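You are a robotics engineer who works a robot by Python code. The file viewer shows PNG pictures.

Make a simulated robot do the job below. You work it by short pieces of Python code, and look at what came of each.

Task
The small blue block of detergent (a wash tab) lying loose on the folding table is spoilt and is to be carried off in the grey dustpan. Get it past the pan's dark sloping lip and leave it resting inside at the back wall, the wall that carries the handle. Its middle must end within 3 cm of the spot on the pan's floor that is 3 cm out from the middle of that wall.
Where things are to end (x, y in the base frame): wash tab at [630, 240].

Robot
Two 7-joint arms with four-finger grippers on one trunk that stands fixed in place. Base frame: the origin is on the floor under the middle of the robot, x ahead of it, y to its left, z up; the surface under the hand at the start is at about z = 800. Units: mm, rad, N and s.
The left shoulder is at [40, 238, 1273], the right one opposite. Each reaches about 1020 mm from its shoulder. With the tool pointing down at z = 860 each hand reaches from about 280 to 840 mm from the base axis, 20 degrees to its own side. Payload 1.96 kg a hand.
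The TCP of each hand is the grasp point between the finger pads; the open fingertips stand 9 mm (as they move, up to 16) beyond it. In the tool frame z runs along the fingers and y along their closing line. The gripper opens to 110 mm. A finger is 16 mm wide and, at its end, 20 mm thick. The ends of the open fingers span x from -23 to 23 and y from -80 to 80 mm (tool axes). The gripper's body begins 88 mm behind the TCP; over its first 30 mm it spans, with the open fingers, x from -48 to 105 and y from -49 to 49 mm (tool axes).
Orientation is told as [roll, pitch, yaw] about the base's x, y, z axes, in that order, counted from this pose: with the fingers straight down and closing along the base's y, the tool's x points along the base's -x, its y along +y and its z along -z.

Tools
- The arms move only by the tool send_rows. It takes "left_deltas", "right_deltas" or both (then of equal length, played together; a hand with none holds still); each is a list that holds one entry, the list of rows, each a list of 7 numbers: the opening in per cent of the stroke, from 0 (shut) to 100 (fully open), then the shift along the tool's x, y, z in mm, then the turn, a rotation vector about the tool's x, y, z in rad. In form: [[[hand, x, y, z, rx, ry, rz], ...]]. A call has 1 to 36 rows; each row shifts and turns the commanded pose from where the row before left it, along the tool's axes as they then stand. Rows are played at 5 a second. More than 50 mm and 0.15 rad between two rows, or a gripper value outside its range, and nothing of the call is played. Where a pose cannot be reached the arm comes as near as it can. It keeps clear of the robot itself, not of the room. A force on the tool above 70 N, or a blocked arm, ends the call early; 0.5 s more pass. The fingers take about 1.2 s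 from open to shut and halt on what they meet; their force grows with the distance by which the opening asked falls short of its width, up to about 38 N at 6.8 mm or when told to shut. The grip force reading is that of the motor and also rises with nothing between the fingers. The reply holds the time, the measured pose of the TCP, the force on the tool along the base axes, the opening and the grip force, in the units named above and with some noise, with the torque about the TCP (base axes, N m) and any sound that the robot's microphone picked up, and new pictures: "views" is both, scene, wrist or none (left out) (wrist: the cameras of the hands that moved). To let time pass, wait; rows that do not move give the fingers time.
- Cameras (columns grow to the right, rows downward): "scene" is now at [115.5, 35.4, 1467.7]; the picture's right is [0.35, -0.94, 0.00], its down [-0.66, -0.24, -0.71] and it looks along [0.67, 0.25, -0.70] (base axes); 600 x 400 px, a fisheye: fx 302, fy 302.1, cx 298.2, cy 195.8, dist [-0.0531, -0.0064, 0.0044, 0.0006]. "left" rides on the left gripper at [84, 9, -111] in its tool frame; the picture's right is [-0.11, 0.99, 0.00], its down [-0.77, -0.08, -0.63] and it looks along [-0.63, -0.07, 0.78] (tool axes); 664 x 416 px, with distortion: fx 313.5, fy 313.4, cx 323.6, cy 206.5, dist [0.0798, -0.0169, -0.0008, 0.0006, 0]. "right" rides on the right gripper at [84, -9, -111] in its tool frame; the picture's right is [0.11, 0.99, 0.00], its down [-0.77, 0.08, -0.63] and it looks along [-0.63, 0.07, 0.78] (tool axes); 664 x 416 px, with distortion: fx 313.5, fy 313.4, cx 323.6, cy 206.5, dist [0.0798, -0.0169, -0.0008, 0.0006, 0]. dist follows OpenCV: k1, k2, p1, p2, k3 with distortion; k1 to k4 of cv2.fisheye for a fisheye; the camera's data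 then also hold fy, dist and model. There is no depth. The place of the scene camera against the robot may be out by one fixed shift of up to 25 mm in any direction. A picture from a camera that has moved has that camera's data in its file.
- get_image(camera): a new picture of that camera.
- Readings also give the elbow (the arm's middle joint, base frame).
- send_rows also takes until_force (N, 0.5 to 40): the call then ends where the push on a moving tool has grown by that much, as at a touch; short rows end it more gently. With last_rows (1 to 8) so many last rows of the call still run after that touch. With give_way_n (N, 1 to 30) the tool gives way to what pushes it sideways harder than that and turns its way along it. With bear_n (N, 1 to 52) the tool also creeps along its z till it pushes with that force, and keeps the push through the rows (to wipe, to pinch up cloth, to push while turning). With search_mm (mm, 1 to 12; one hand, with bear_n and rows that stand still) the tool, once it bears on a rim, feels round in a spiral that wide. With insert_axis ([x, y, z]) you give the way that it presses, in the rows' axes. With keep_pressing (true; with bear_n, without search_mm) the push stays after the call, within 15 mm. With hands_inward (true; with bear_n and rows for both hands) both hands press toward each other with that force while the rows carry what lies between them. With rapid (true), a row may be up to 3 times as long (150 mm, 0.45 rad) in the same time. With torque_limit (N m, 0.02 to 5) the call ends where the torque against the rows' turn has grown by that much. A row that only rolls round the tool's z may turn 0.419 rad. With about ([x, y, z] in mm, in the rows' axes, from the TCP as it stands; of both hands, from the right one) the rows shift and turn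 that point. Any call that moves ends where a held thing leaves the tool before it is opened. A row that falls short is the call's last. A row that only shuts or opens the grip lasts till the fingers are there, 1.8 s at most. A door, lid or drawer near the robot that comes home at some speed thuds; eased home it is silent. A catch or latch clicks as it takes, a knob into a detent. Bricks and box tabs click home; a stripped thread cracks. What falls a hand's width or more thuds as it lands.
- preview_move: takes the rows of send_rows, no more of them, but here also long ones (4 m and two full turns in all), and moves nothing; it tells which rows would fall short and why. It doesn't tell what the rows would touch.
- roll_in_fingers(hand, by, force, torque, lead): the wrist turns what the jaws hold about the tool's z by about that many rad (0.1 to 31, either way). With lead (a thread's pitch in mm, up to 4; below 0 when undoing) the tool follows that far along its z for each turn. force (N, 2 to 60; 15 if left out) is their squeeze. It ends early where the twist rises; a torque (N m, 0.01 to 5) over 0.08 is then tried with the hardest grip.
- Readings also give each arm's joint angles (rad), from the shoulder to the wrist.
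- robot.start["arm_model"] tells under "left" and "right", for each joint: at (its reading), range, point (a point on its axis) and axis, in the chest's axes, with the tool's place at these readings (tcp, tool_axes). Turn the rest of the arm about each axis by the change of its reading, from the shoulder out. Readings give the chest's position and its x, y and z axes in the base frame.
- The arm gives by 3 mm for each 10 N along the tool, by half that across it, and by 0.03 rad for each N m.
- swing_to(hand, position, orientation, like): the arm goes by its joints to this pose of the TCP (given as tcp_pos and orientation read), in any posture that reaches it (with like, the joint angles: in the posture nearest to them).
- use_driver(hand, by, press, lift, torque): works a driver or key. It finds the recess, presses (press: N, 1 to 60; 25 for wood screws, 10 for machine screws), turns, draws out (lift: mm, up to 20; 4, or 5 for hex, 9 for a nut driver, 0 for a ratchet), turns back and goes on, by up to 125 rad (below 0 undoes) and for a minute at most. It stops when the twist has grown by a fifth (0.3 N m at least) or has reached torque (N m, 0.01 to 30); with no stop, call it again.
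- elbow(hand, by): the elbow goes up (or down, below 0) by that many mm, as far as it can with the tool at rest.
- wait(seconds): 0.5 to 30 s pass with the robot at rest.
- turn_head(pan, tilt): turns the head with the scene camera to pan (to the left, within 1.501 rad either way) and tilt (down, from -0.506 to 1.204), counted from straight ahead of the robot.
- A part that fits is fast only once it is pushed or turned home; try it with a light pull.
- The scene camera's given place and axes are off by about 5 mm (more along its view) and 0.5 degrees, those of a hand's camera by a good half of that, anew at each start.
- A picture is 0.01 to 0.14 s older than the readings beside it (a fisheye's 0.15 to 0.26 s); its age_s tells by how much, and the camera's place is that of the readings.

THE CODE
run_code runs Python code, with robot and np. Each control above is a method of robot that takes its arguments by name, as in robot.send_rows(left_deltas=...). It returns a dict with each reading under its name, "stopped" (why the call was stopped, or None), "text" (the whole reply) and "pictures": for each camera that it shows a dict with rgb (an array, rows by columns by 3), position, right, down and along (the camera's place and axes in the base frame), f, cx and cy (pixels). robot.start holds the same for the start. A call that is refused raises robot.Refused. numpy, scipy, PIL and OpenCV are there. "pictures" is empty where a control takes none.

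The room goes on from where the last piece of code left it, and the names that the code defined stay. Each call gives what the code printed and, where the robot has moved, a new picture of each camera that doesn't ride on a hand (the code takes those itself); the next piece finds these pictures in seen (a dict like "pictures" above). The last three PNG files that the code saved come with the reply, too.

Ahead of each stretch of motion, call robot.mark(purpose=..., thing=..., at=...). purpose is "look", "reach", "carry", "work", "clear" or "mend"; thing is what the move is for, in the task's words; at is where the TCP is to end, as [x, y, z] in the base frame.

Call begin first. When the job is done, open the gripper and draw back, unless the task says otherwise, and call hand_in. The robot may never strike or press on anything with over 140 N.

Request:
begin()

```text
The code runs in /workdir/runs/start0.
time_s: 0.0
left_tcp_pos: [505.9, 351.4, 1050.8]
left_orientation: [0.002, 0.0, 0.177]
left_ft_force: [0.6, 0.0, -0.5]
left_ft_torque: [-0.02, -0.01, 0.01]
left_width: 110.2
left_grip_force: 0.0
left_joint angles: [1.293, 1.047, -1.187, 2.03, 2.281, -2.192, 1.899]
left_elbow: [278.8, 606.4, 1216.3]
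right_tcp_pos: [607.2, -175.1, 1090.7]
right_orientation: [0.001, -0.003, 0.174]
right_ft_force: [-0.5, 0.5, 0.2]
right_ft_torque: [-0.04, -0.01, 0.01]
right_width: 109.9
right_grip_force: 0.0
right_joint angles: [1.524, 0.6, -1.375, 1.703, 2.309, -2.166, 1.679]
right_elbow: [421.9, -463.6, 1258.1]
chest position: [-0.3, -0.9, 1273.1]
chest axes: [[1.0, 0.0, 0.0], [0.0, 1.0, 0.0], [0.0, 0.0, 1.0]]
head pan, tilt: [0.354, 0.78]
at 0 s; pictures: scene
```

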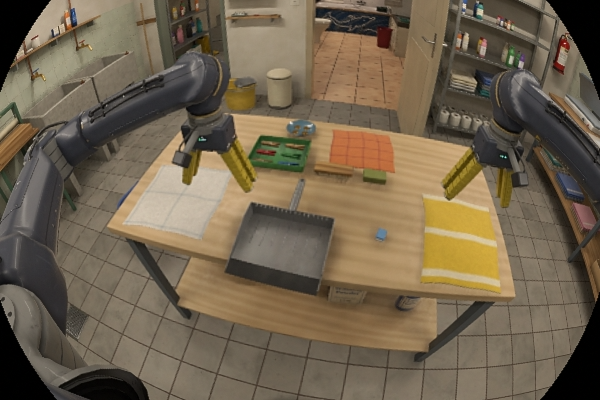

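```python
from PIL import Image
import cv2
print(robot.start.keys())
print(robot.start['text'])
pics={}
for c in ['scene','left','right']:
    r=robot.get_image(camera=c)
    p=r['pictures'][c]; pics[c]=p
    print(c,{k:v for k,v in p.items() if k!='rgb'})
    im=Image.fromarray(p['rgb'])
    if c=='scene':
        im.crop((200,110,440,310)).resize((1440,1200),Image.BICUBIC).save('scene.png')
    else:
        im.resize((1328,832),Image.BICUBIC).save(c+'.png')
```

```text
dict_keys(['stopped', 'text', 'time_s', 'left_tcp_pos', 'left_orientation', 'left_ft_force', 'left_ft_torque', 'left_width', 'left_grip_force', 'left_joint angles', 'left_elbow', 'right_tcp_pos', 'right_orientation', 'right_ft_force', 'right_ft_torque', 'right_width', 'right_grip_force', 'right_joint angles', 'right_elbow', 'chest position', 'chest axes', 'head pan, tilt', 'pictures', 'arm_model'])
time_s: 0.0
left_tcp_pos: [505.9, 351.4, 1050.8]
left_orientation: [0.002, 0.0, 0.177]
left_ft_force: [0.6, 0.0, -0.5]
left_ft_torque: [-0.02, -0.01, 0.01]
left_width: 110.2
left_grip_force: 0.0
left_joint angles: [1.293, 1.047, -1.187, 2.03, 2.281, -2.192, 1.899]
left_elbow: [278.8, 606.4, 1216.3]
right_tcp_pos: [607.2, -175.1, 1090.7]
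right_orientation: [0.001, -0.003, 0.174]
right_ft_force: [-0.5, 0.5, 0.2]
right_ft_torque: [-0.04, -0.01, 0.01]
right_width: 109.9
right_grip_force: 0.0
right_joint angles: [1.524, 0.6, -1.375, 1.703, 2.309, -2.166, 1.679]
right_elbow: [421.9, -463.6, 1258.1]
chest position: [-0.3, -0.9, 1273.1]
chest axes: [[1.0, 0.0, 0.0], [0.0, 1.0, 0.0], [0.0, 0.0, 1.0]]
head pan, tilt: [0.354, 0.78]
scene {'position': array([ 115.5,   35.4, 1467.7]), 'right': array([ 0.3472, -0.9378,  0.    ]), 'down': array([-0.66  , -0.2443, -0.7105]), 'along': array([ 0.6663,  0.2466, -0.7037]), 'f': 302.0, 'cx': 298.2, 'cy': 195.8, 'fy': 302.1, 'dist': array([-0.0531, -0.0064,  0.0044,  0.0006]), 'model': 'fisheye', 'age_s': 0.213}
left {'position': array([ 419.5,  343.5, 1163.7]), 'right': array([-0.0698,  0.9976, -0.0012]), 'down': array([0.7749, 0.0549, 0.6298]), 'along': array([ 0.6283,  0.043 , -0.7768]), 'f': 313.5, 'cx': 323.6, 'cy': 206.5, 'fy': 313.4, 'dist': array([ 0.0798, -0.0169, -0.0008,  0.0006,  0.    ]), 'model': 'radial', 'age_s': 0.121}
right {'position': array([ 525.2, -198.8, 1202. ]), 'right': array([-2.776e-01,  9.607e-01,  5.000e-04]), 'down': array([0.7462, 0.2154, 0.63  ]), 'along': array([ 0.605 ,  0.1753, -0.7766]), 'f': 313.5, 'cx': 323.6, 'cy': 206.5, 'fy': 313.4, 'dist': array([ 0.0798, -0.0169, -0.0008,  0.0006,  0.    ]), 'model': 'radial', 'age_s': 0.115}
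at 0 s; pictures: scene.png, left.png, right.png
```

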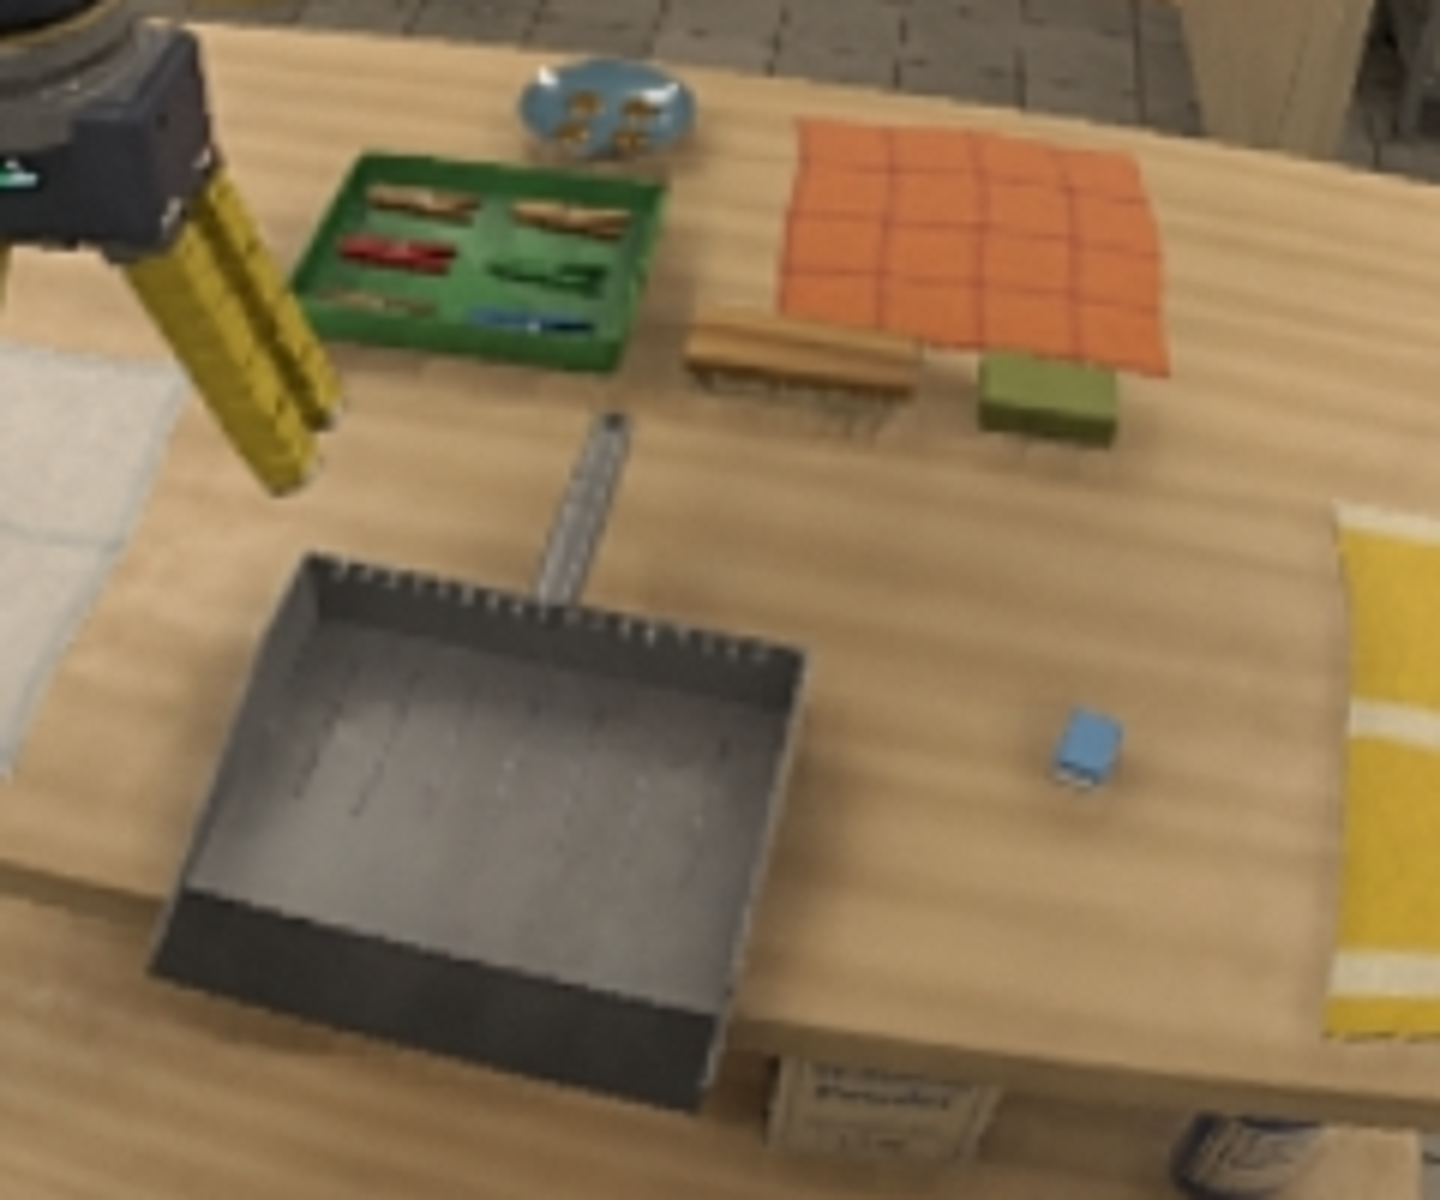

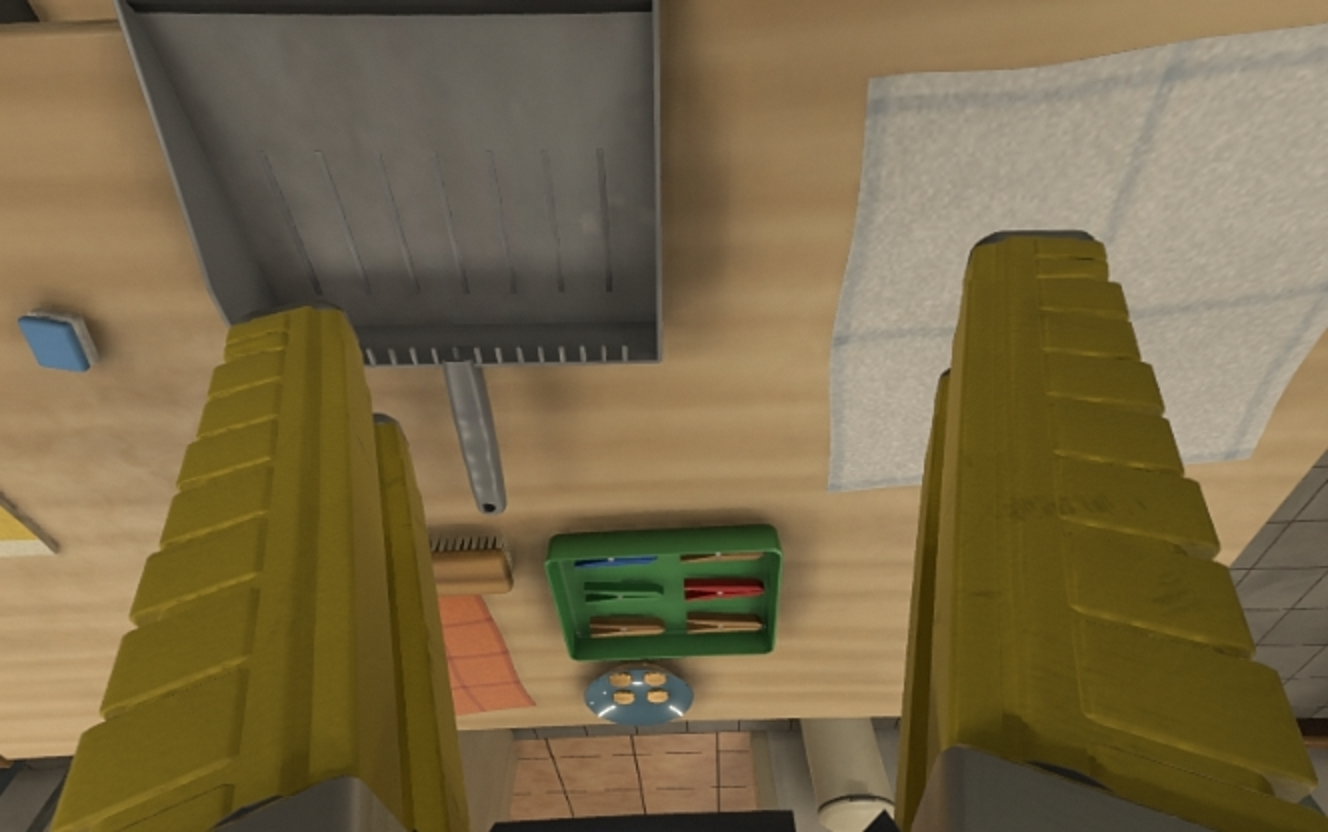

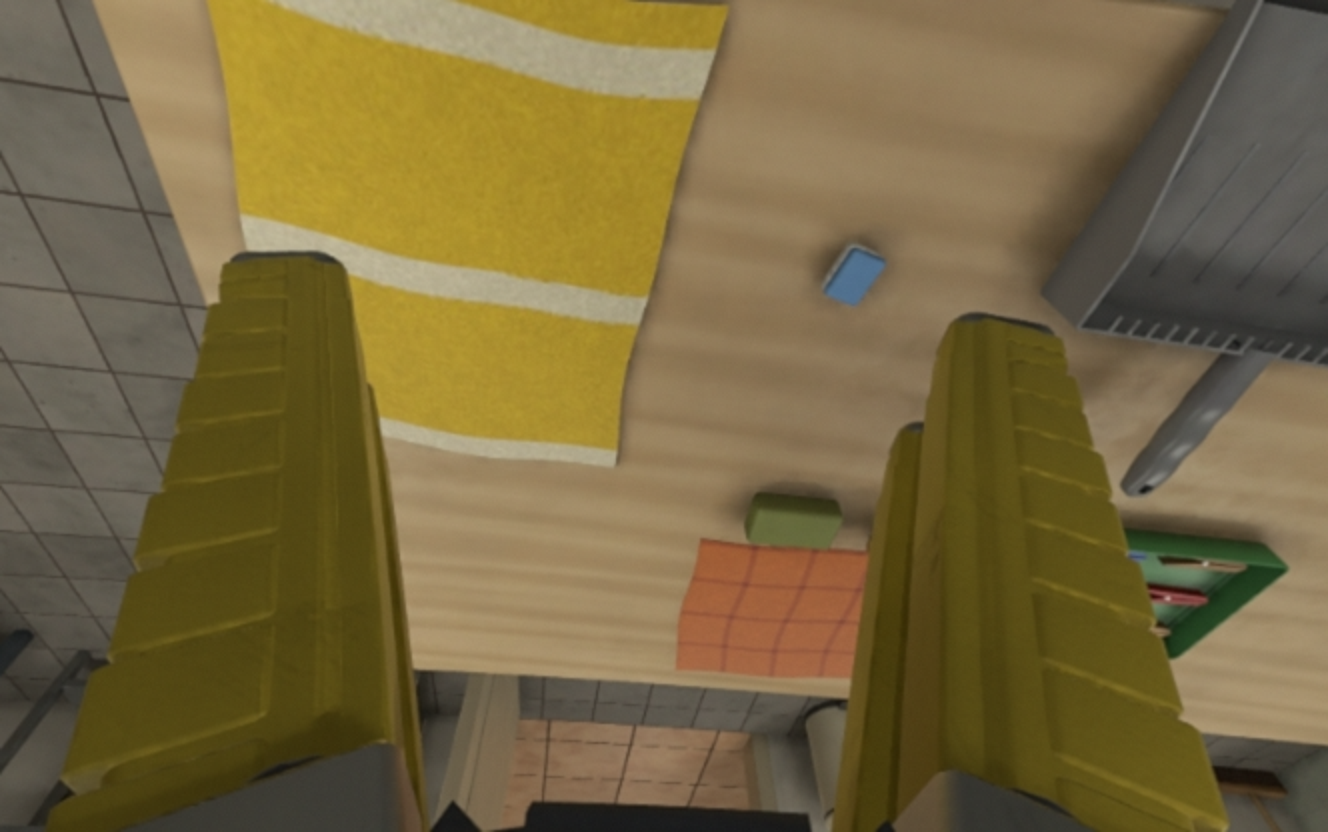

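```python
def ray(p,u,v):
    K=np.array([[p['f'],0,p['cx']],[0,p.get('fy',p['f']),p['cy']],[0,0,1]])
    pt=np.array([[[u,v]]],float)
    if p.get('model')=='fisheye':
        n=cv2.fisheye.undistortPoints(pt,K,np.array(p['dist'],float))[0,0]
    else:
        n=cv2.undistortPoints(pt,K,np.array(p['dist'],float))[0,0]
    d=n[0]*p['right']+n[1]*p['down']+p['along']
    return np.array(p['position'],float),d/np.linalg.norm(d)
def onz(p,u,v,z):
    o,d=ray(p,u,v); return o+d*(z-o[2])/d[2]
def tri(*obs):
    A=np.zeros((3,3));b=np.zeros(3);R=[]
    for p,u,v in obs:
        o,d=ray(p,u,v);M=np.eye(3)-np.outer(d,d);A+=M;b+=M@o;R.append((o,M))
    x=np.linalg.solve(A,b)
    return x.round(1),[round(float(np.linalg.norm(M@(x-o))),1) for o,M in R]
def proj(p,X):
    X=np.atleast_2d(np.array(X,float))-p['position']
    c=np.stack([X@p['right'],X@p['down'],X@p['along']],1)
    K=np.array([[p['f'],0,p['cx']],[0,p.get('fy',p['f']),p['cy']],[0,0,1]])
    if p.get('model')=='fisheye':
        return cv2.fisheye.projectPoints(c[None],np.zeros(3),np.zeros(3),K,np.array(p['dist'],float))[0].reshape(-1,2)
    return cv2.projectPoints(c,np.zeros(3),np.zeros(3),K,np.array(p['dist'],float))[0].reshape(-1,2)
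def crop(p,box,s,name):
    im=Image.fromarray(p['rgb']).crop(box); im=im.resize((im.width*s,im.height*s),Image.BICUBIC); im.save(name)
crop(pics['right'],(400,110,460,165),16,'a.png')
crop(pics['left'],(0,145,60,200),16,'b.png')
crop(pics['scene'],(365,220,400,250),28,'c.png')
S,L,Rr=pics['scene'],pics['left'],pics['right']
h=lambda u,v:(u/2-0.25,v/2-0.25)
s=lambda u,v:(200+(u+.5)/6-.5,110+(v+.5)/6-.5)
print('tab top',tri((S,*s(1090,741)),(L,*h(54,343)),(Rr,*h(855,276))))
print('tab top LR',tri((L,*h(54,343)),(Rr,*h(855,276))))
print('handle hole',tri((S,*s(615,421)),(L,*h(489,508)),(Rr,*h(1145,489))),tri((L,*h(489,508)),(Rr,*h(1145,489))))
print('back top right',tri((S,*s(806,651)),(Rr,*h(1081,327))))
print('back top left',tri((S,*s(307,555)),(L,*h(660,361))))
print('handle root',tri((S,*s(556,603)),(L,*h(460,362)),(Rr,*h(1245,350))))
print('towel corner',tri((S,*s(1335,503)),(L,*h(59,553)),(Rr,*h(617,465))))
```

```text
tab top (array([672.9, -10.2, 816.1]), [3.0, 2.5, 2.2])
tab top LR (array([672.9, -12.2, 815.6]), [1.6, 1.6])
handle hole (array([758.9, 257.1, 860.1]), [4.0, 2.5, 2.0]) (array([759.1, 254.5, 859.8]), [0.0, 0.0])
back top right (array([659.7, 131.7, 841.9]), [0.5, 0.5])
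back top left (array([622.5, 365.1, 860.7]), [2.0, 2.0])
handle root (array([647.7, 245.8, 841.5]), [4.6, 2.7, 2.7])
towel corner (array([ 894.3, -119.4,  808. ]), [0.6, 0.9, 0.4])
at 0 s; pictures: a.png, b.png, c.png
```

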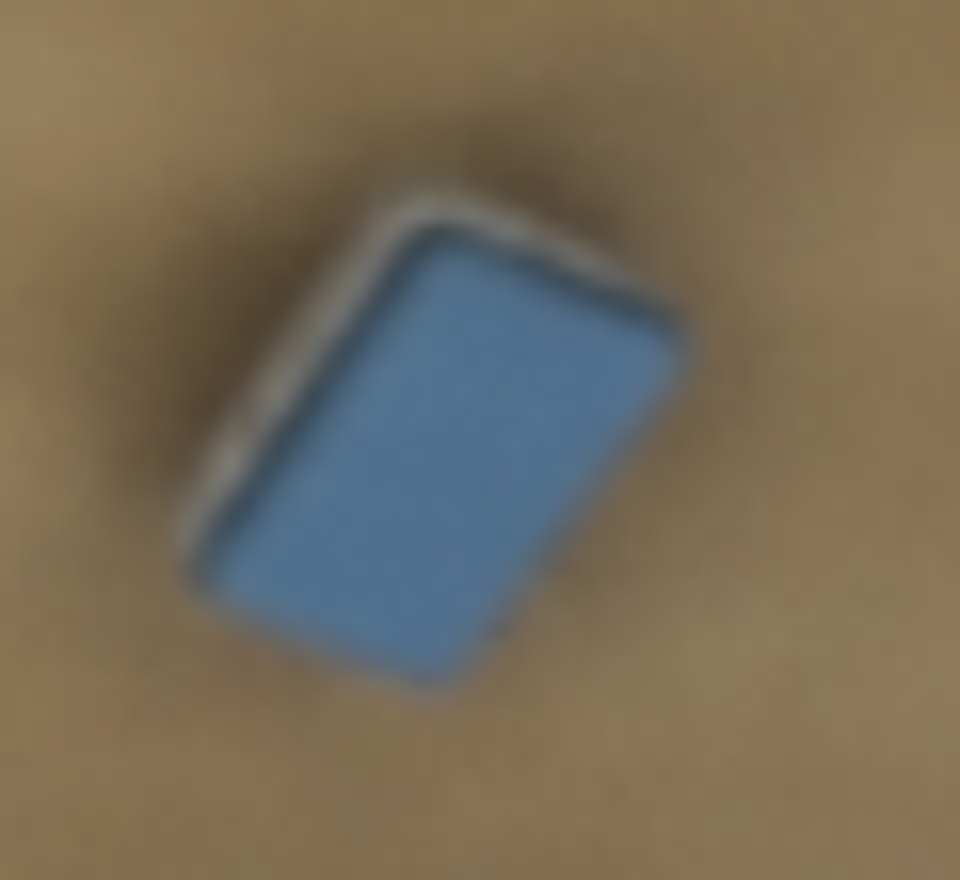

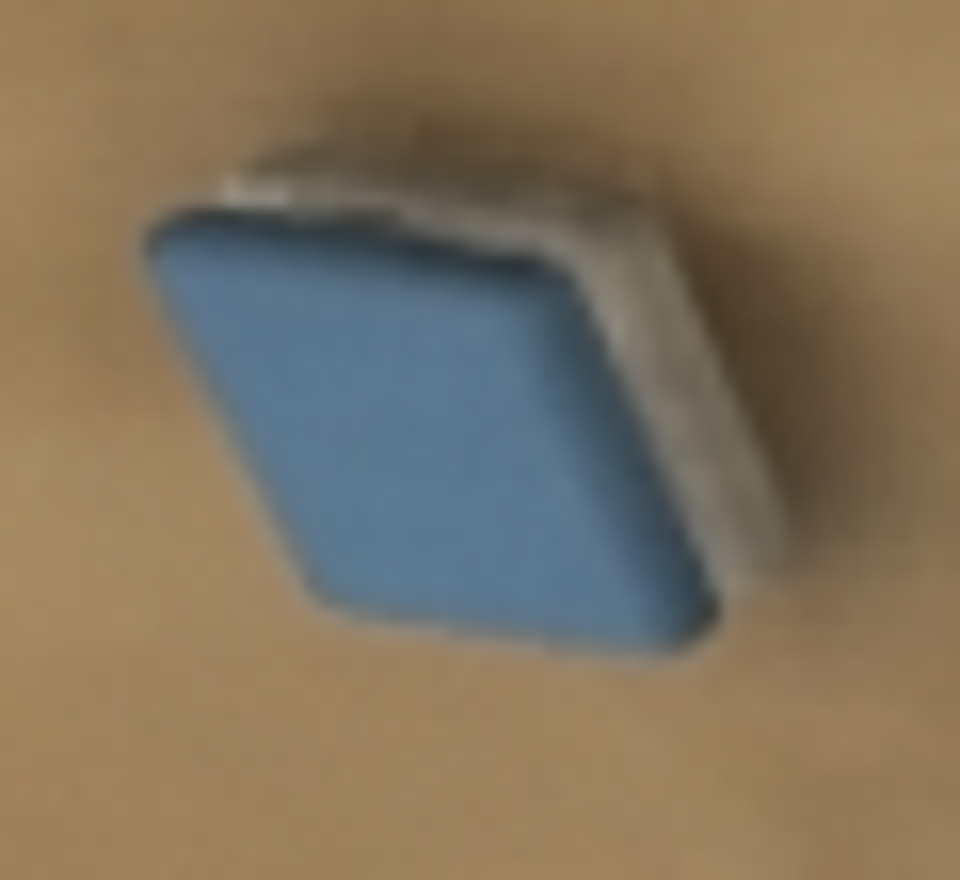

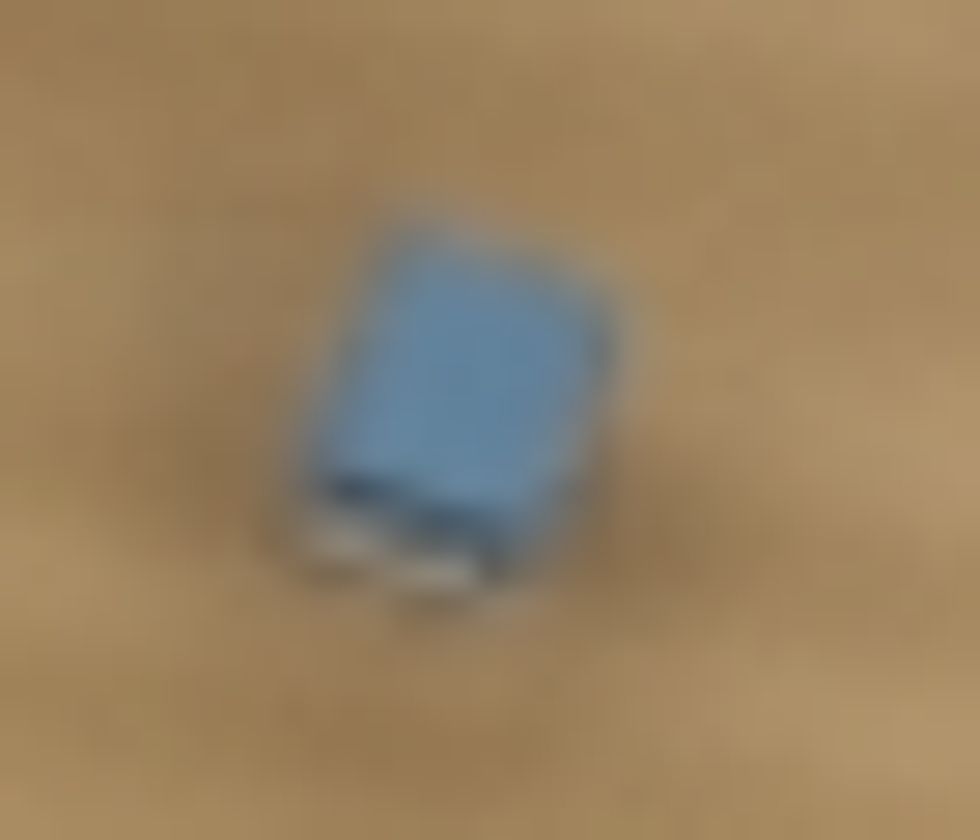

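```python
cr=lambda box,s_,u,v:(box[0]+(u+.5)/s_-.5,box[1]+(v+.5)/s_-.5)
A=[cr((400,110),16,*q) for q in [(435,235),(700,335),(440,705),(195,590)]]
B=[cr((0,145),16,*q) for q in [(140,230),(535,280),(675,660),(315,605)]]
for a,b in zip(A,B):
    print(onz(Rr,*a,816).round(1),onz(L,*b,816).round(1),tri((Rr,*a),(L,*b)))
for p,Q in ((Rr,A),(L,B)):
    P=np.array([onz(p,*a,816) for a in Q])
    l=(P[2]-P[1]+P[3]-P[0])/2; w=(P[1]-P[0]+P[2]-P[3])/2
    print(P.mean(0),np.linalg.norm(l),np.arctan2(l[1],l[0]),np.linalg.norm(w),np.arctan2(w[1],w[0])-np.pi/2)
print('pan')
for z in (845,855):
    print(z,onz(L,*h(660,361),z).round(),onz(L,*h(460,364),z).round(),onz(Rr,*h(1081,327),z).round(),onz(Rr,*h(1245,352),z).round(),onz(S,*s(806,651),z).round(),onz(S,*s(307,555),z).round())
print('floor/wall',onz(L,*h(640,322),803).round(),onz(L,*h(370,327),803).round(),onz(Rr,*h(1043,292),801).round(),onz(S,*s(320,617),803).round(),onz(S,*s(785,712),803).round())
print('ribs',onz(L,*h(466,293),803).round(),onz(L,*h(436,153),803).round())
print('lip',onz(S,*s(150,970),801).round(),onz(S,*s(700,1110),801).round(),onz(S,*s(185,890),803).round(),onz(S,*s(715,1015),803).round())
print('table edge',onz(S,*s(0,860),800).round(),onz(S,*s(1300,1080),800).round())
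im=Image.fromarray(L['rgb']).crop((40,0,360,270)).resize((1280,1080),Image.BICUBIC); im.save('a.png')
im=Image.fromarray(Rr['rgb']).crop((464,0,664,270)).resize((800,1080),Image.BICUBIC); im.save('b.png')
print(robot.start['arm_model'])
```

```text
[657.5 -21.7 816. ] [654.1 -23.4 816. ] (array([655.4, -22.8, 817. ]), [1.7, 1.7])
[659.6   3.1 816. ] [656.3   2.4 816. ] (array([657.9,   2.3, 816.3]), [1.6, 1.6])
[ 6.959e+02 -5.000e-01  8.160e+02] [692.4  -4.6 816. ] (array([692.8,  -2.7, 818.5]), [1.9, 1.9])
[691.5 -25.7 816. ] [688.9 -28.9 816. ] (array([689.1, -27.2, 818. ]), [1.4, 1.4])
[676.11909578 -11.20356209 816.        ] 35.40443045963245 -0.10875516041115763 25.18622022645289 -0.13080334696369889
[672.92395879 -13.63316687 816.        ] 36.04660707035291 -0.17476997842302633 25.213940798191754 -0.11144371695863464
pan
845 [635. 366. 845.] [647. 244. 845.] [658. 128. 845.] [647. 239. 845.] [658. 131. 845.] [633. 374. 845.]
855 [629. 365. 855.] [639. 247. 855.] [654. 119. 855.] [644. 226. 855.] [649. 130. 855.] [625. 368. 855.]
floor/wall [634. 353. 803.] [651. 176. 803.] [658. 125. 801.] [632. 371. 803.] [654. 137. 803.]
ribs [621. 241. 803.] [537. 235. 803.]
lip [418. 352. 801.] [441. 109. 801.] [461. 356. 803.] [485. 117. 803.]
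table edge [442. 447. 800.] [ 530. -137.  800.]
{'left': {'at': [1.29294, 1.0465, -1.18613, 2.02999, 2.28062, -2.19213, 1.89927], 'range': [[-1.15192, 2.96706], [-0.40143, 2.56563], [-2.56563, 2.56563], [0.03491, 2.51327], [-2.86234, 2.86234], [-2.86234, 2.86234], [-3.00197, 3.00197]], 'point': [[40.0, 161.1, 0.0], [40.0, 238.3, 0.0], [103.9, 353.2, -18.2], [281.9, 606.1, -56.1], [371.8, 537.0, -37.5], [505.0, 350.3, 6.2], [505.1, 350.2, -48.8]], 'axis': [[0.0, -1.0, 0.0], [0.2742, 0.0, 0.9617], [-0.4813, -0.8657, 0.1373], [0.0582, -0.1878, -0.9805], [-0.5706, 0.7996, -0.187], [-0.8562, 0.1314, 0.4996], [-0.0006, 0.0005, 1.0]], 'slides': [False, False, False, False, False, False, False], 'tcp': [505.2, 350.2, -221.7], 'tool_axes': [[-0.9845, -0.1756, -0.0005], [-0.1756, 0.9845, -0.0006], [0.0006, -0.0005, -1.0]]}, 'right': {'at': [1.5235, 0.60039, -1.37584, 1.70327, 2.30959, -2.1663, 1.67831], 'range': [[-1.15192, 2.96706], [-0.40143, 2.56563], [-2.56563, 2.56563], [0.03491, 2.51327], [-2.86234, 2.86234], [-2.86234, 2.86234], [-3.00197, 3.00197]], 'point': [[40.0, -161.1, 0.0], [40.0, -238.3, 0.0], [149.4, -313.3, -5.2], [423.4, -461.5, -11.7], [502.2, -380.1, 6.5], [607.1, -175.3, 46.5], [607.1, -175.3, -8.5]], 'axis': [[0.0, -1.0, 0.0], [-0.0472, 0.0, -0.9989], [0.8242, -0.5649, -0.039], [-0.063, -0.1599, 0.9851], [0.449, 0.877, 0.1711], [0.8319, 0.2418, -0.4995], [0.0007, 0.0004, -1.0]], 'slides': [False, False, False, False, False, False, False], 'tcp': [607.2, -175.2, -181.4], 'tool_axes': [[-0.9847, -0.1744, -0.0008], [-0.1744, 0.9847, 0.0003], [0.0007, 0.0004, -1.0]]}}
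at 0 s; pictures: a.png, b.png
```

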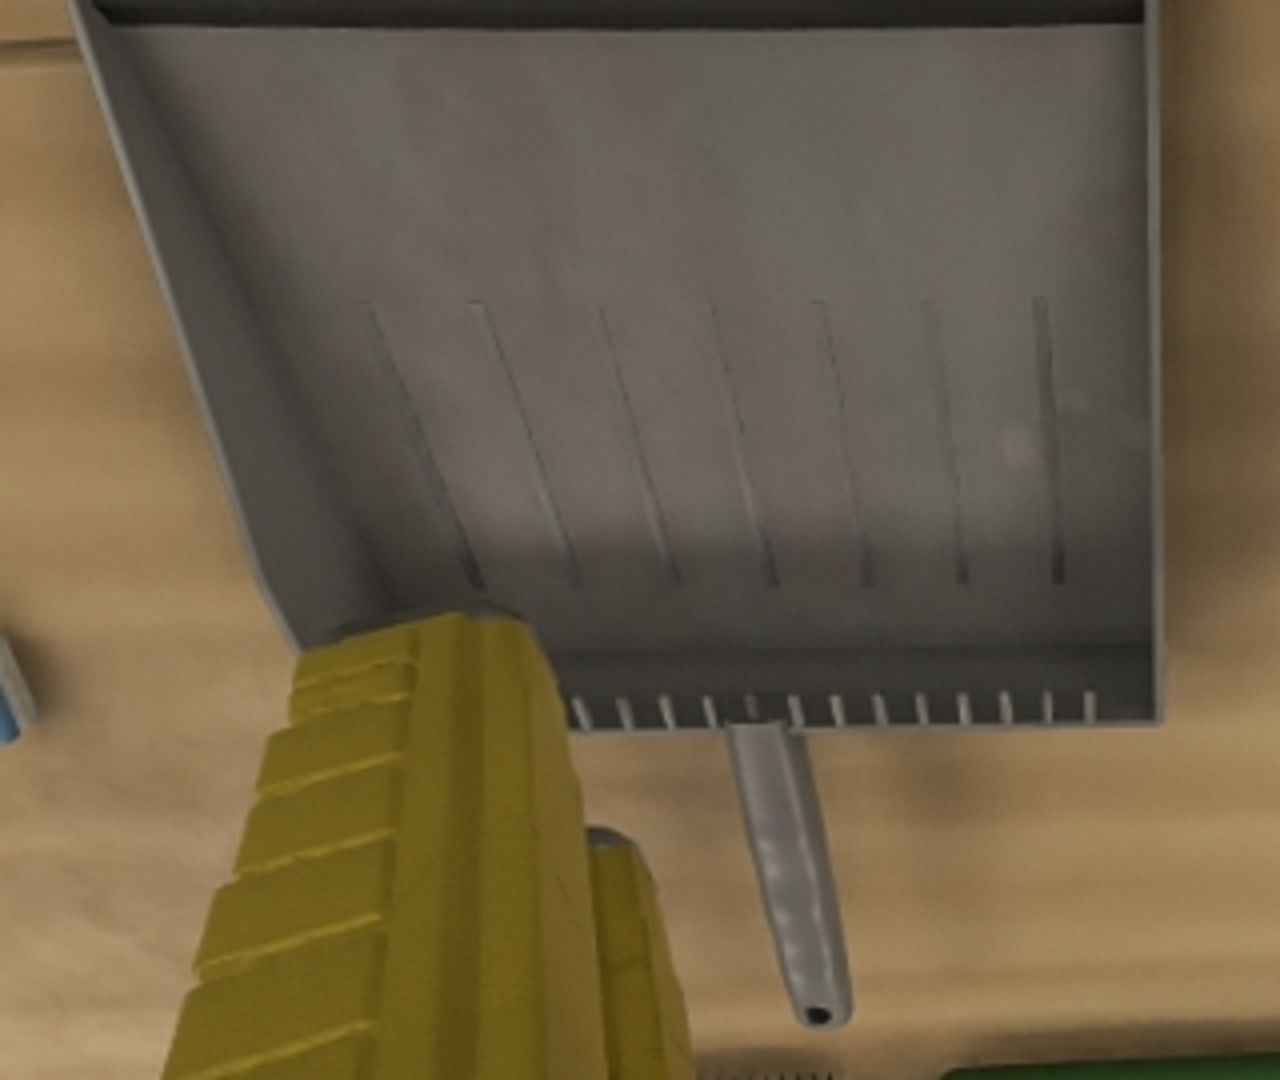

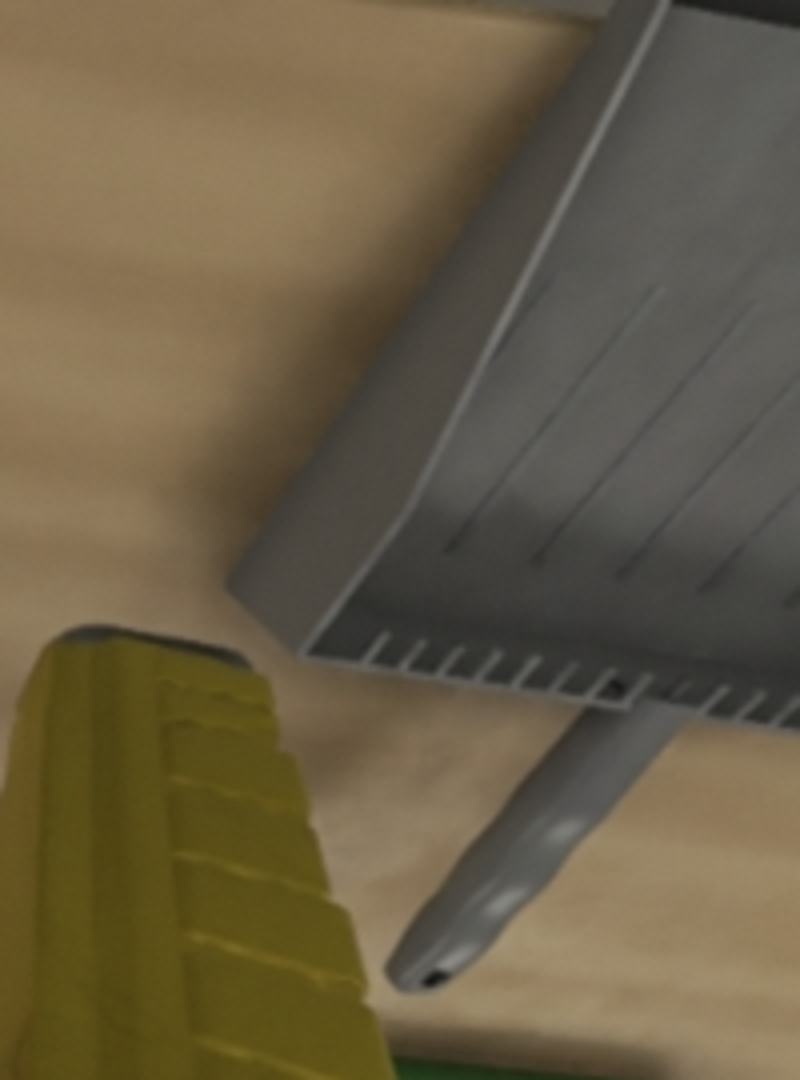

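```python
from scipy.spatial.transform import Rotation as Rot, Slerp
from scipy.interpolate import BSpline
print('teeth',[onz(L,*cr((40,0),4,*q),846).round(1) for q in [(1090,720),(1089,692),(797,725),(793,696)]],[onz(Rr,*cr((464,0),4,*q),846).round(1) for q in [(365,662),(387,633)]])
R0=np.diag([-1.,1,-1])
def Rof(o): return Rot.from_euler('xyz',o).as_matrix()@R0
def bez(P,n=400):
    P=np.array(P,float);k=min(3,len(P)-1)
    t=np.r_[[0]*k,np.linspace(0,1,len(P)-k+1),[1]*k]
    return BSpline(t,P,k)(np.linspace(0,1,n))
def plan(p0,Ra,ctrl,Rb,g0,g1,n,turn_end=1.0):
    C=bez([p0]+list(ctrl)); d=np.r_[0,np.cumsum(np.linalg.norm(np.diff(C,axis=0),axis=1))]
    sl=Slerp([0,1],Rot.from_matrix([Ra,Rb]))
    rows=[];p=np.array(p0,float);R=Ra;pts=[]
    for i in range(1,n+1):
        t=i/n;u=t*t*(3-2*t)
        q=np.array([np.interp(u*d[-1],d,C[:,j]) for j in range(3)]);w=min(1,u/turn_end);Rn=sl(w).as_matrix()
        rows.append([float(g0+(g1-g0)*w)]+(R.T@(q-p)).tolist()+Rot.from_matrix(R.T@Rn).as_rotvec().tolist())
        p,R=q,Rn;pts.append(q)
    return rows,np.array(pts)
p0=np.array(robot.start['left_tcp_pos']);Ra=Rof(robot.start['left_orientation'])
TILT=-0.12
Rg=Rof([0,TILT,-0.13]);print(Rg[:,2])
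hover=np.array([671,-12,821.])-Rg[:,2]*55
rows,pts=plan(p0,Ra,[[590,150,960],[660,-10,925],hover],Rg,100,55,16,0.9)
print(pts.round())
print(robot.preview_move(left_deltas=[rows])['text'])
Rp=Rof([0,TILT,0.095])
r2,_=plan(hover,Rg,[[671,-12,821.]],Rg,55,55,3)
r3,_=plan([671,-12,821.],Rg,[[665,-12,910],[620,130,915],[600,240,910],[612,241,824]],Rp,55,55,14)
print(robot.preview_move(left_deltas=[rows+r2+r3])['text'])
```

```text
teeth [array([635.4, 344.2, 846. ]), array([625.3, 343.4, 846. ]), array([643.7, 255.4, 846. ]), array([633.3, 255.3, 846. ])] [array([655.4, 146.5, 846. ]), array([644.9, 145.2, 846. ])]
[ 0.11870206 -0.01551879 -0.99280864]
[[ 508.  347. 1049.]
 [ 513.  335. 1044.]
 [ 520.  317. 1036.]
 [ 531.  293. 1025.]
 [ 543.  264. 1013.]
 [ 556.  232. 1001.]
 [ 571.  197.  987.]
 [ 586.  162.  974.]
 [ 601.  126.  960.]
 [ 616.   92.  947.]
 [ 630.   61.  933.]
 [ 643.   33.  920.]
 [ 653.   10.  906.]
 [ 660.   -4.  892.]
 [ 664.  -11.  880.]
 [ 664.  -11.  876.]]
every row is in reach
every row is in reach
at 0 s; pictures: scene
```

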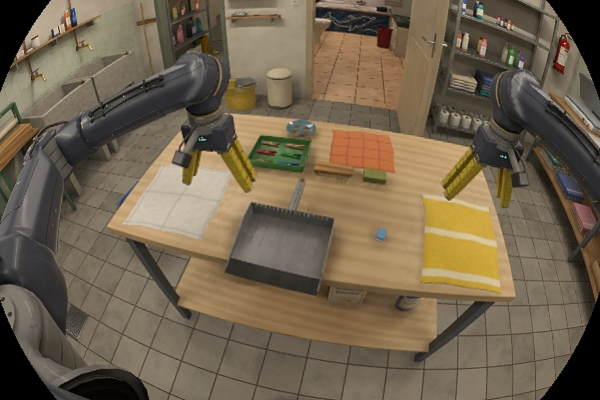

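```python
robot.mark(purpose="reach",thing="wash tab",at=[671,-12,821])
r=robot.send_rows(left_deltas=[rows],views="wrist")
print(r['text'])
cmd_p,cmd_R=hover.copy(),Rg.copy()
L2=r['pictures']['left']
Image.fromarray(L2['rgb']).resize((1328,832),Image.BICUBIC).save('left.png')
print(proj(L2,[674,-12,816]))
```

```text
time_s: 3.7
left_tcp_pos: [664.1, -14.1, 876.4]
left_orientation: [0.0, -0.122, -0.129]
left_ft_force: [0.4, -0.2, 0.3]
left_ft_torque: [-0.02, 0.0, 0.0]
left_width: 60.7
left_grip_force: 2.7
left_joint angles: [1.079, 0.14, -1.189, 1.299, 1.58, -1.991, 1.545]
left_elbow: [434.3, 268.0, 1074.5]
right_tcp_pos: [607.2, -175.2, 1090.7]
right_orientation: [0.001, -0.003, 0.174]
right_ft_force: [0.0, 0.0, -0.6]
right_ft_torque: [0.0, 0.0, 0.03]
right_width: 109.9
right_grip_force: 0.1
right_joint angles: [1.524, 0.6, -1.375, 1.703, 2.309, -2.166, 1.679]
right_elbow: [421.9, -463.6, 1258.1]
left joints allow a turn about the tool's z of: [4.538, -1.396]
chest position: [-0.3, -1.0, 1273.1]
chest axes: [[1.0, 0.0, 0.0], [0.0, 1.0, 0.0001], [0.0, -0.0001, 1.0]]
head pan, tilt: [0.354, 0.78]
[[325.85004667 135.50977221]]
at 4 s; pictures: scene, left.png
```

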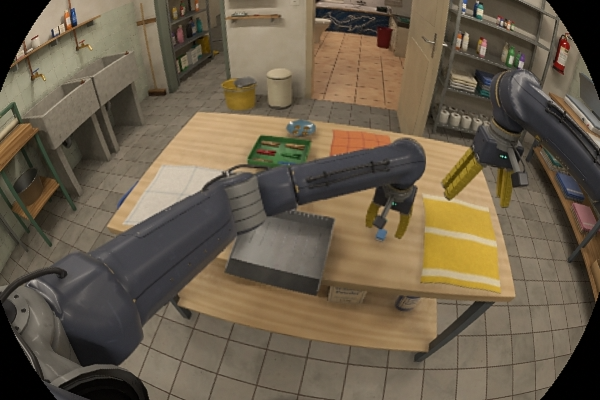

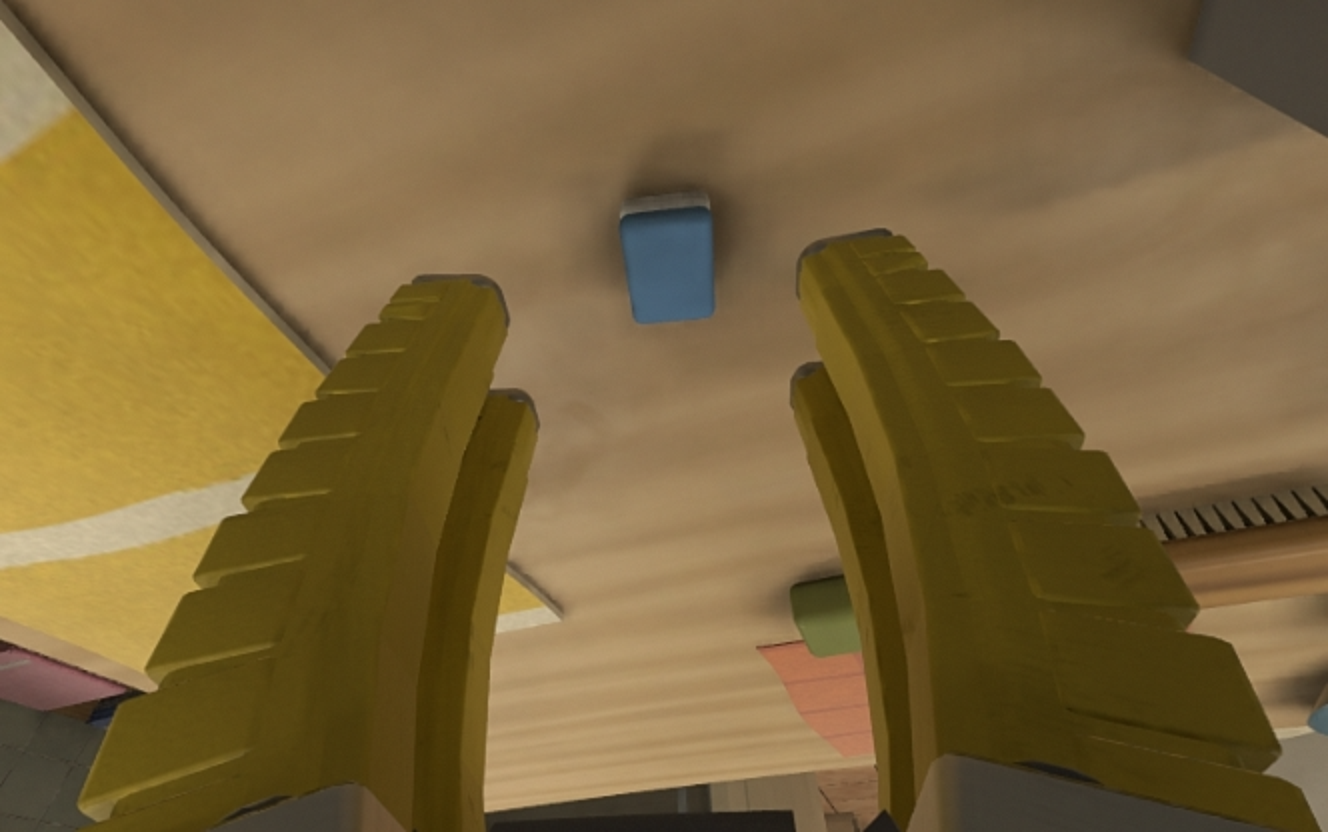

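```python
r=robot.get_image(camera='left');L2=r['pictures']['left'];print(r['text'],L2['position'])
R2=robot.get_image(camera='right')['pictures']['right']
crop(L2,(290,80,380,175),10,'a.png')
crop(R2,(340,60,520,230),6,'b.png')
Image.fromarray(L2['rgb']).resize((1328,832),Image.BICUBIC).save('left.png')
```

```text
taken [570.2   9.5 978.2]
at 4 s; pictures: a.png, b.png, left.png
```

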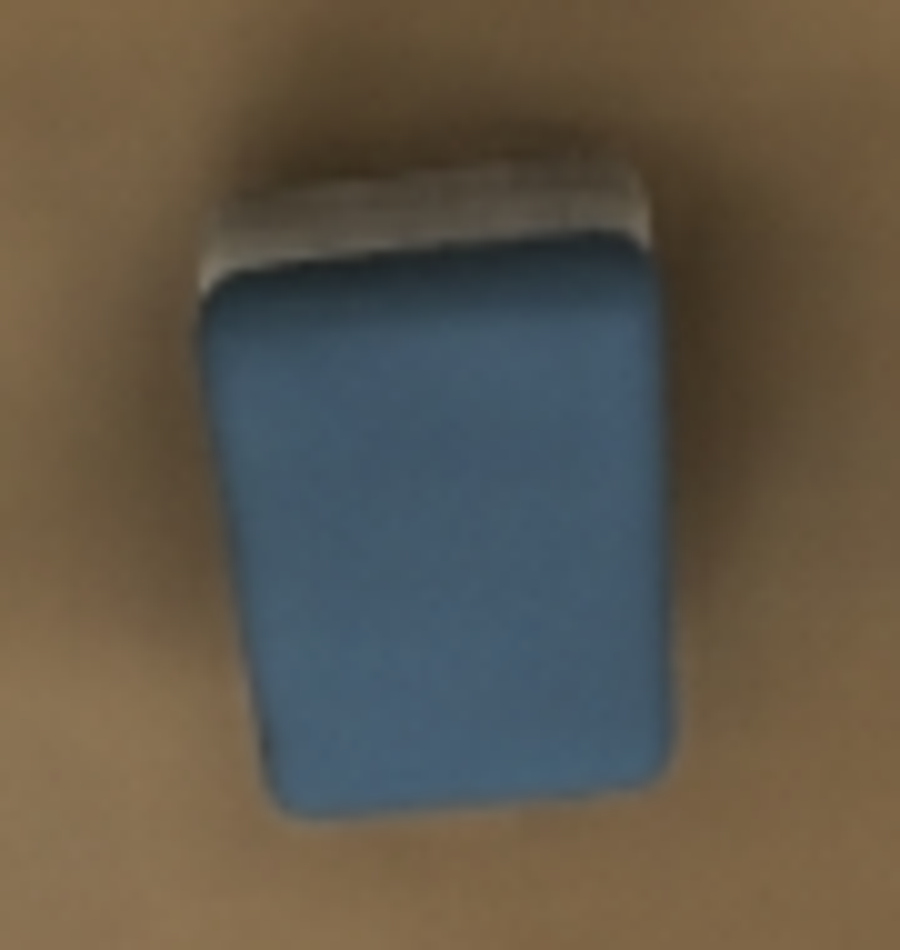

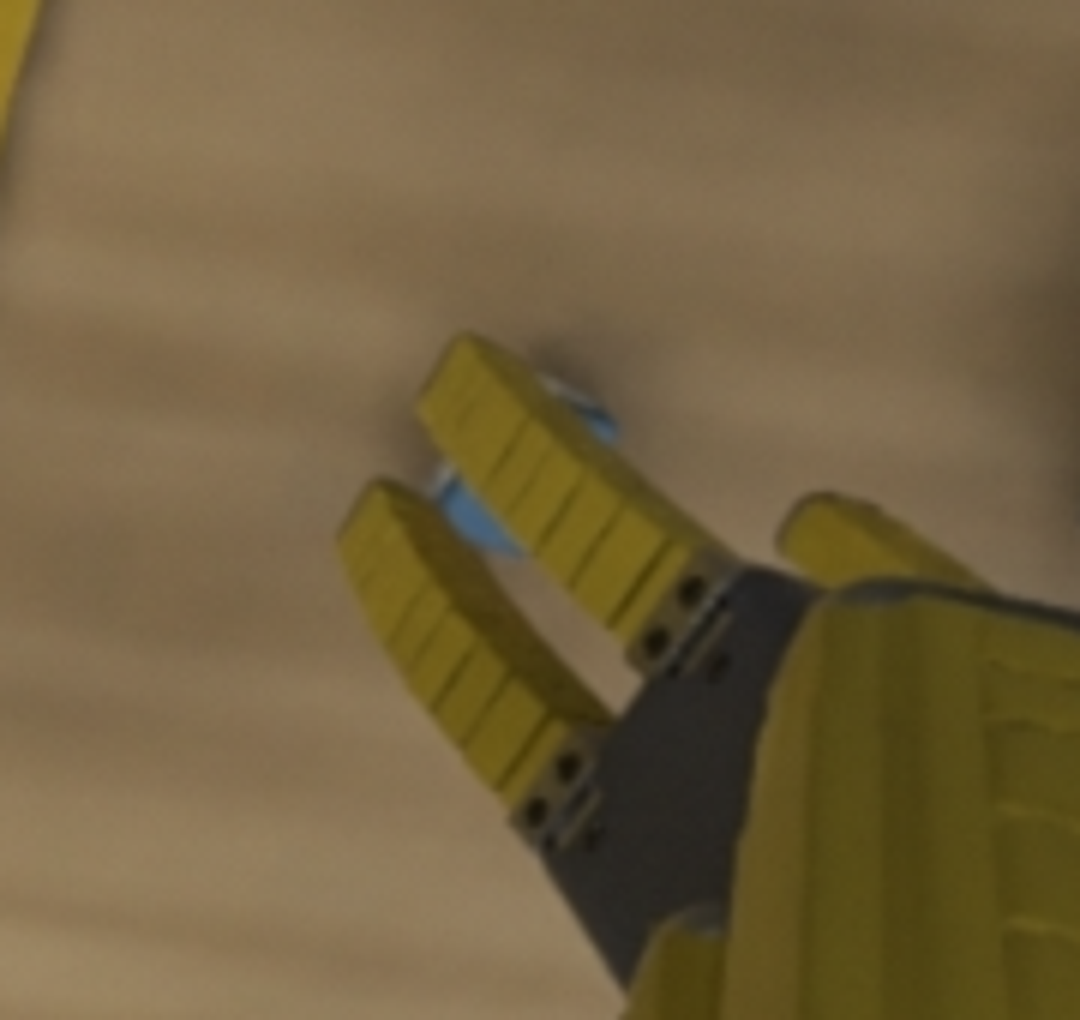

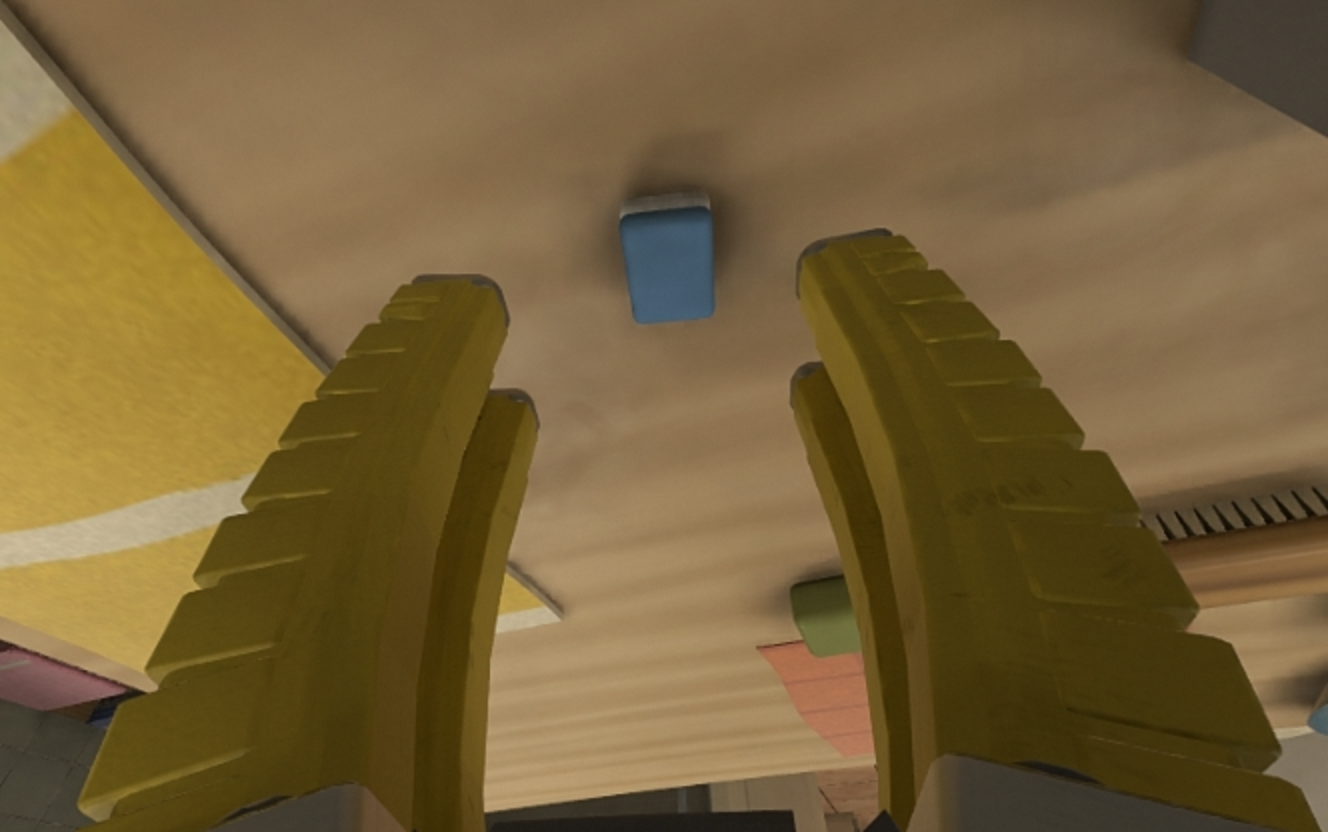

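```python
C=[cr((290,80),10,*q) for q in [(200,345),(662,298),(675,785),(275,828)]]
for z in (814,817,820):
    P=np.array([onz(L2,*a,z) for a in C]);l=(P[2]-P[1]+P[3]-P[0])/2; w=(P[1]-P[0]+P[2]-P[3])/2
    print(P.mean(0).round(1),np.linalg.norm(l).round(1),np.arctan2(l[1],l[0]).round(3),np.linalg.norm(w).round(1),(np.arctan2(w[1],w[0])-np.pi/2).round(3))
for a,b,c in zip(A,B,C): print(tri((Rr,*a),(L,*b),(L2,*c)),tri((L,*b),(L2,*c)))
print('pan corner',tri((L2,*h(1190,57)),(Rr,*h(1042,293))))
print('towel',tri((L2,*h(563,617)),(L,*h(59,553)),(Rr,*h(617,465))))
print('cam in tool at start',Ra.T@(L['position']-p0))
print('tcp from cam',L2['position']-Rof([0,-0.122,-0.129])@(Ra.T@(L['position']-p0)))
print([ (z,onz(L2,*cr((290,80),10,420,172),z).round(1)) for z in (800,803,806)], onz(L2,*cr((290,80),10,430,320),817))
```

```text
[678.1  -7.2 814. ] 34.5 -0.13 26.3 -0.123
[676.1  -6.9 817. ] 33.9 -0.13 25.8 -0.123
[674.1  -6.6 820. ] 33.2 -0.13 25.3 -0.123
(array([656. , -20.6, 817.1]), [1.9, 3.1, 3.4]) (array([651.9, -16.7, 823.1]), [2.1, 2.1])
(array([658.5,   4.7, 817.2]), [2.2, 3.2, 4.0]) (array([654.9,   7.9, 822.6]), [2.6, 2.6])
(array([692.6,  -0. , 818.8]), [2.8, 3.0, 3.7]) (array([686.6,   3.9, 825.2]), [1.1, 1.1])
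(array([689.5, -24.9, 818.1]), [2.0, 2.8, 3.4]) (array([683.8, -20.2, 824.9]), [1.4, 1.4])
pan corner (array([664.1, 138.2, 786.1]), [1.2, 1.2])
towel (array([ 894.7, -118.6,  807.2]), [1.9, 1.4, 0.9])
cam in tool at start [  86.44112714    7.66228542 -112.88490121]
tcp from cam [667.92370866 -10.90323904 876.67382307]
[(800, array([659.1,  -4.7, 800. ])), (803, array([657.6,  -4.5, 803. ])), (806, array([656.2,  -4.3, 806. ]))] [659.20896933  -4.69108443 817.        ]
at 4 s; pictures: none, as the robot has not moved
```

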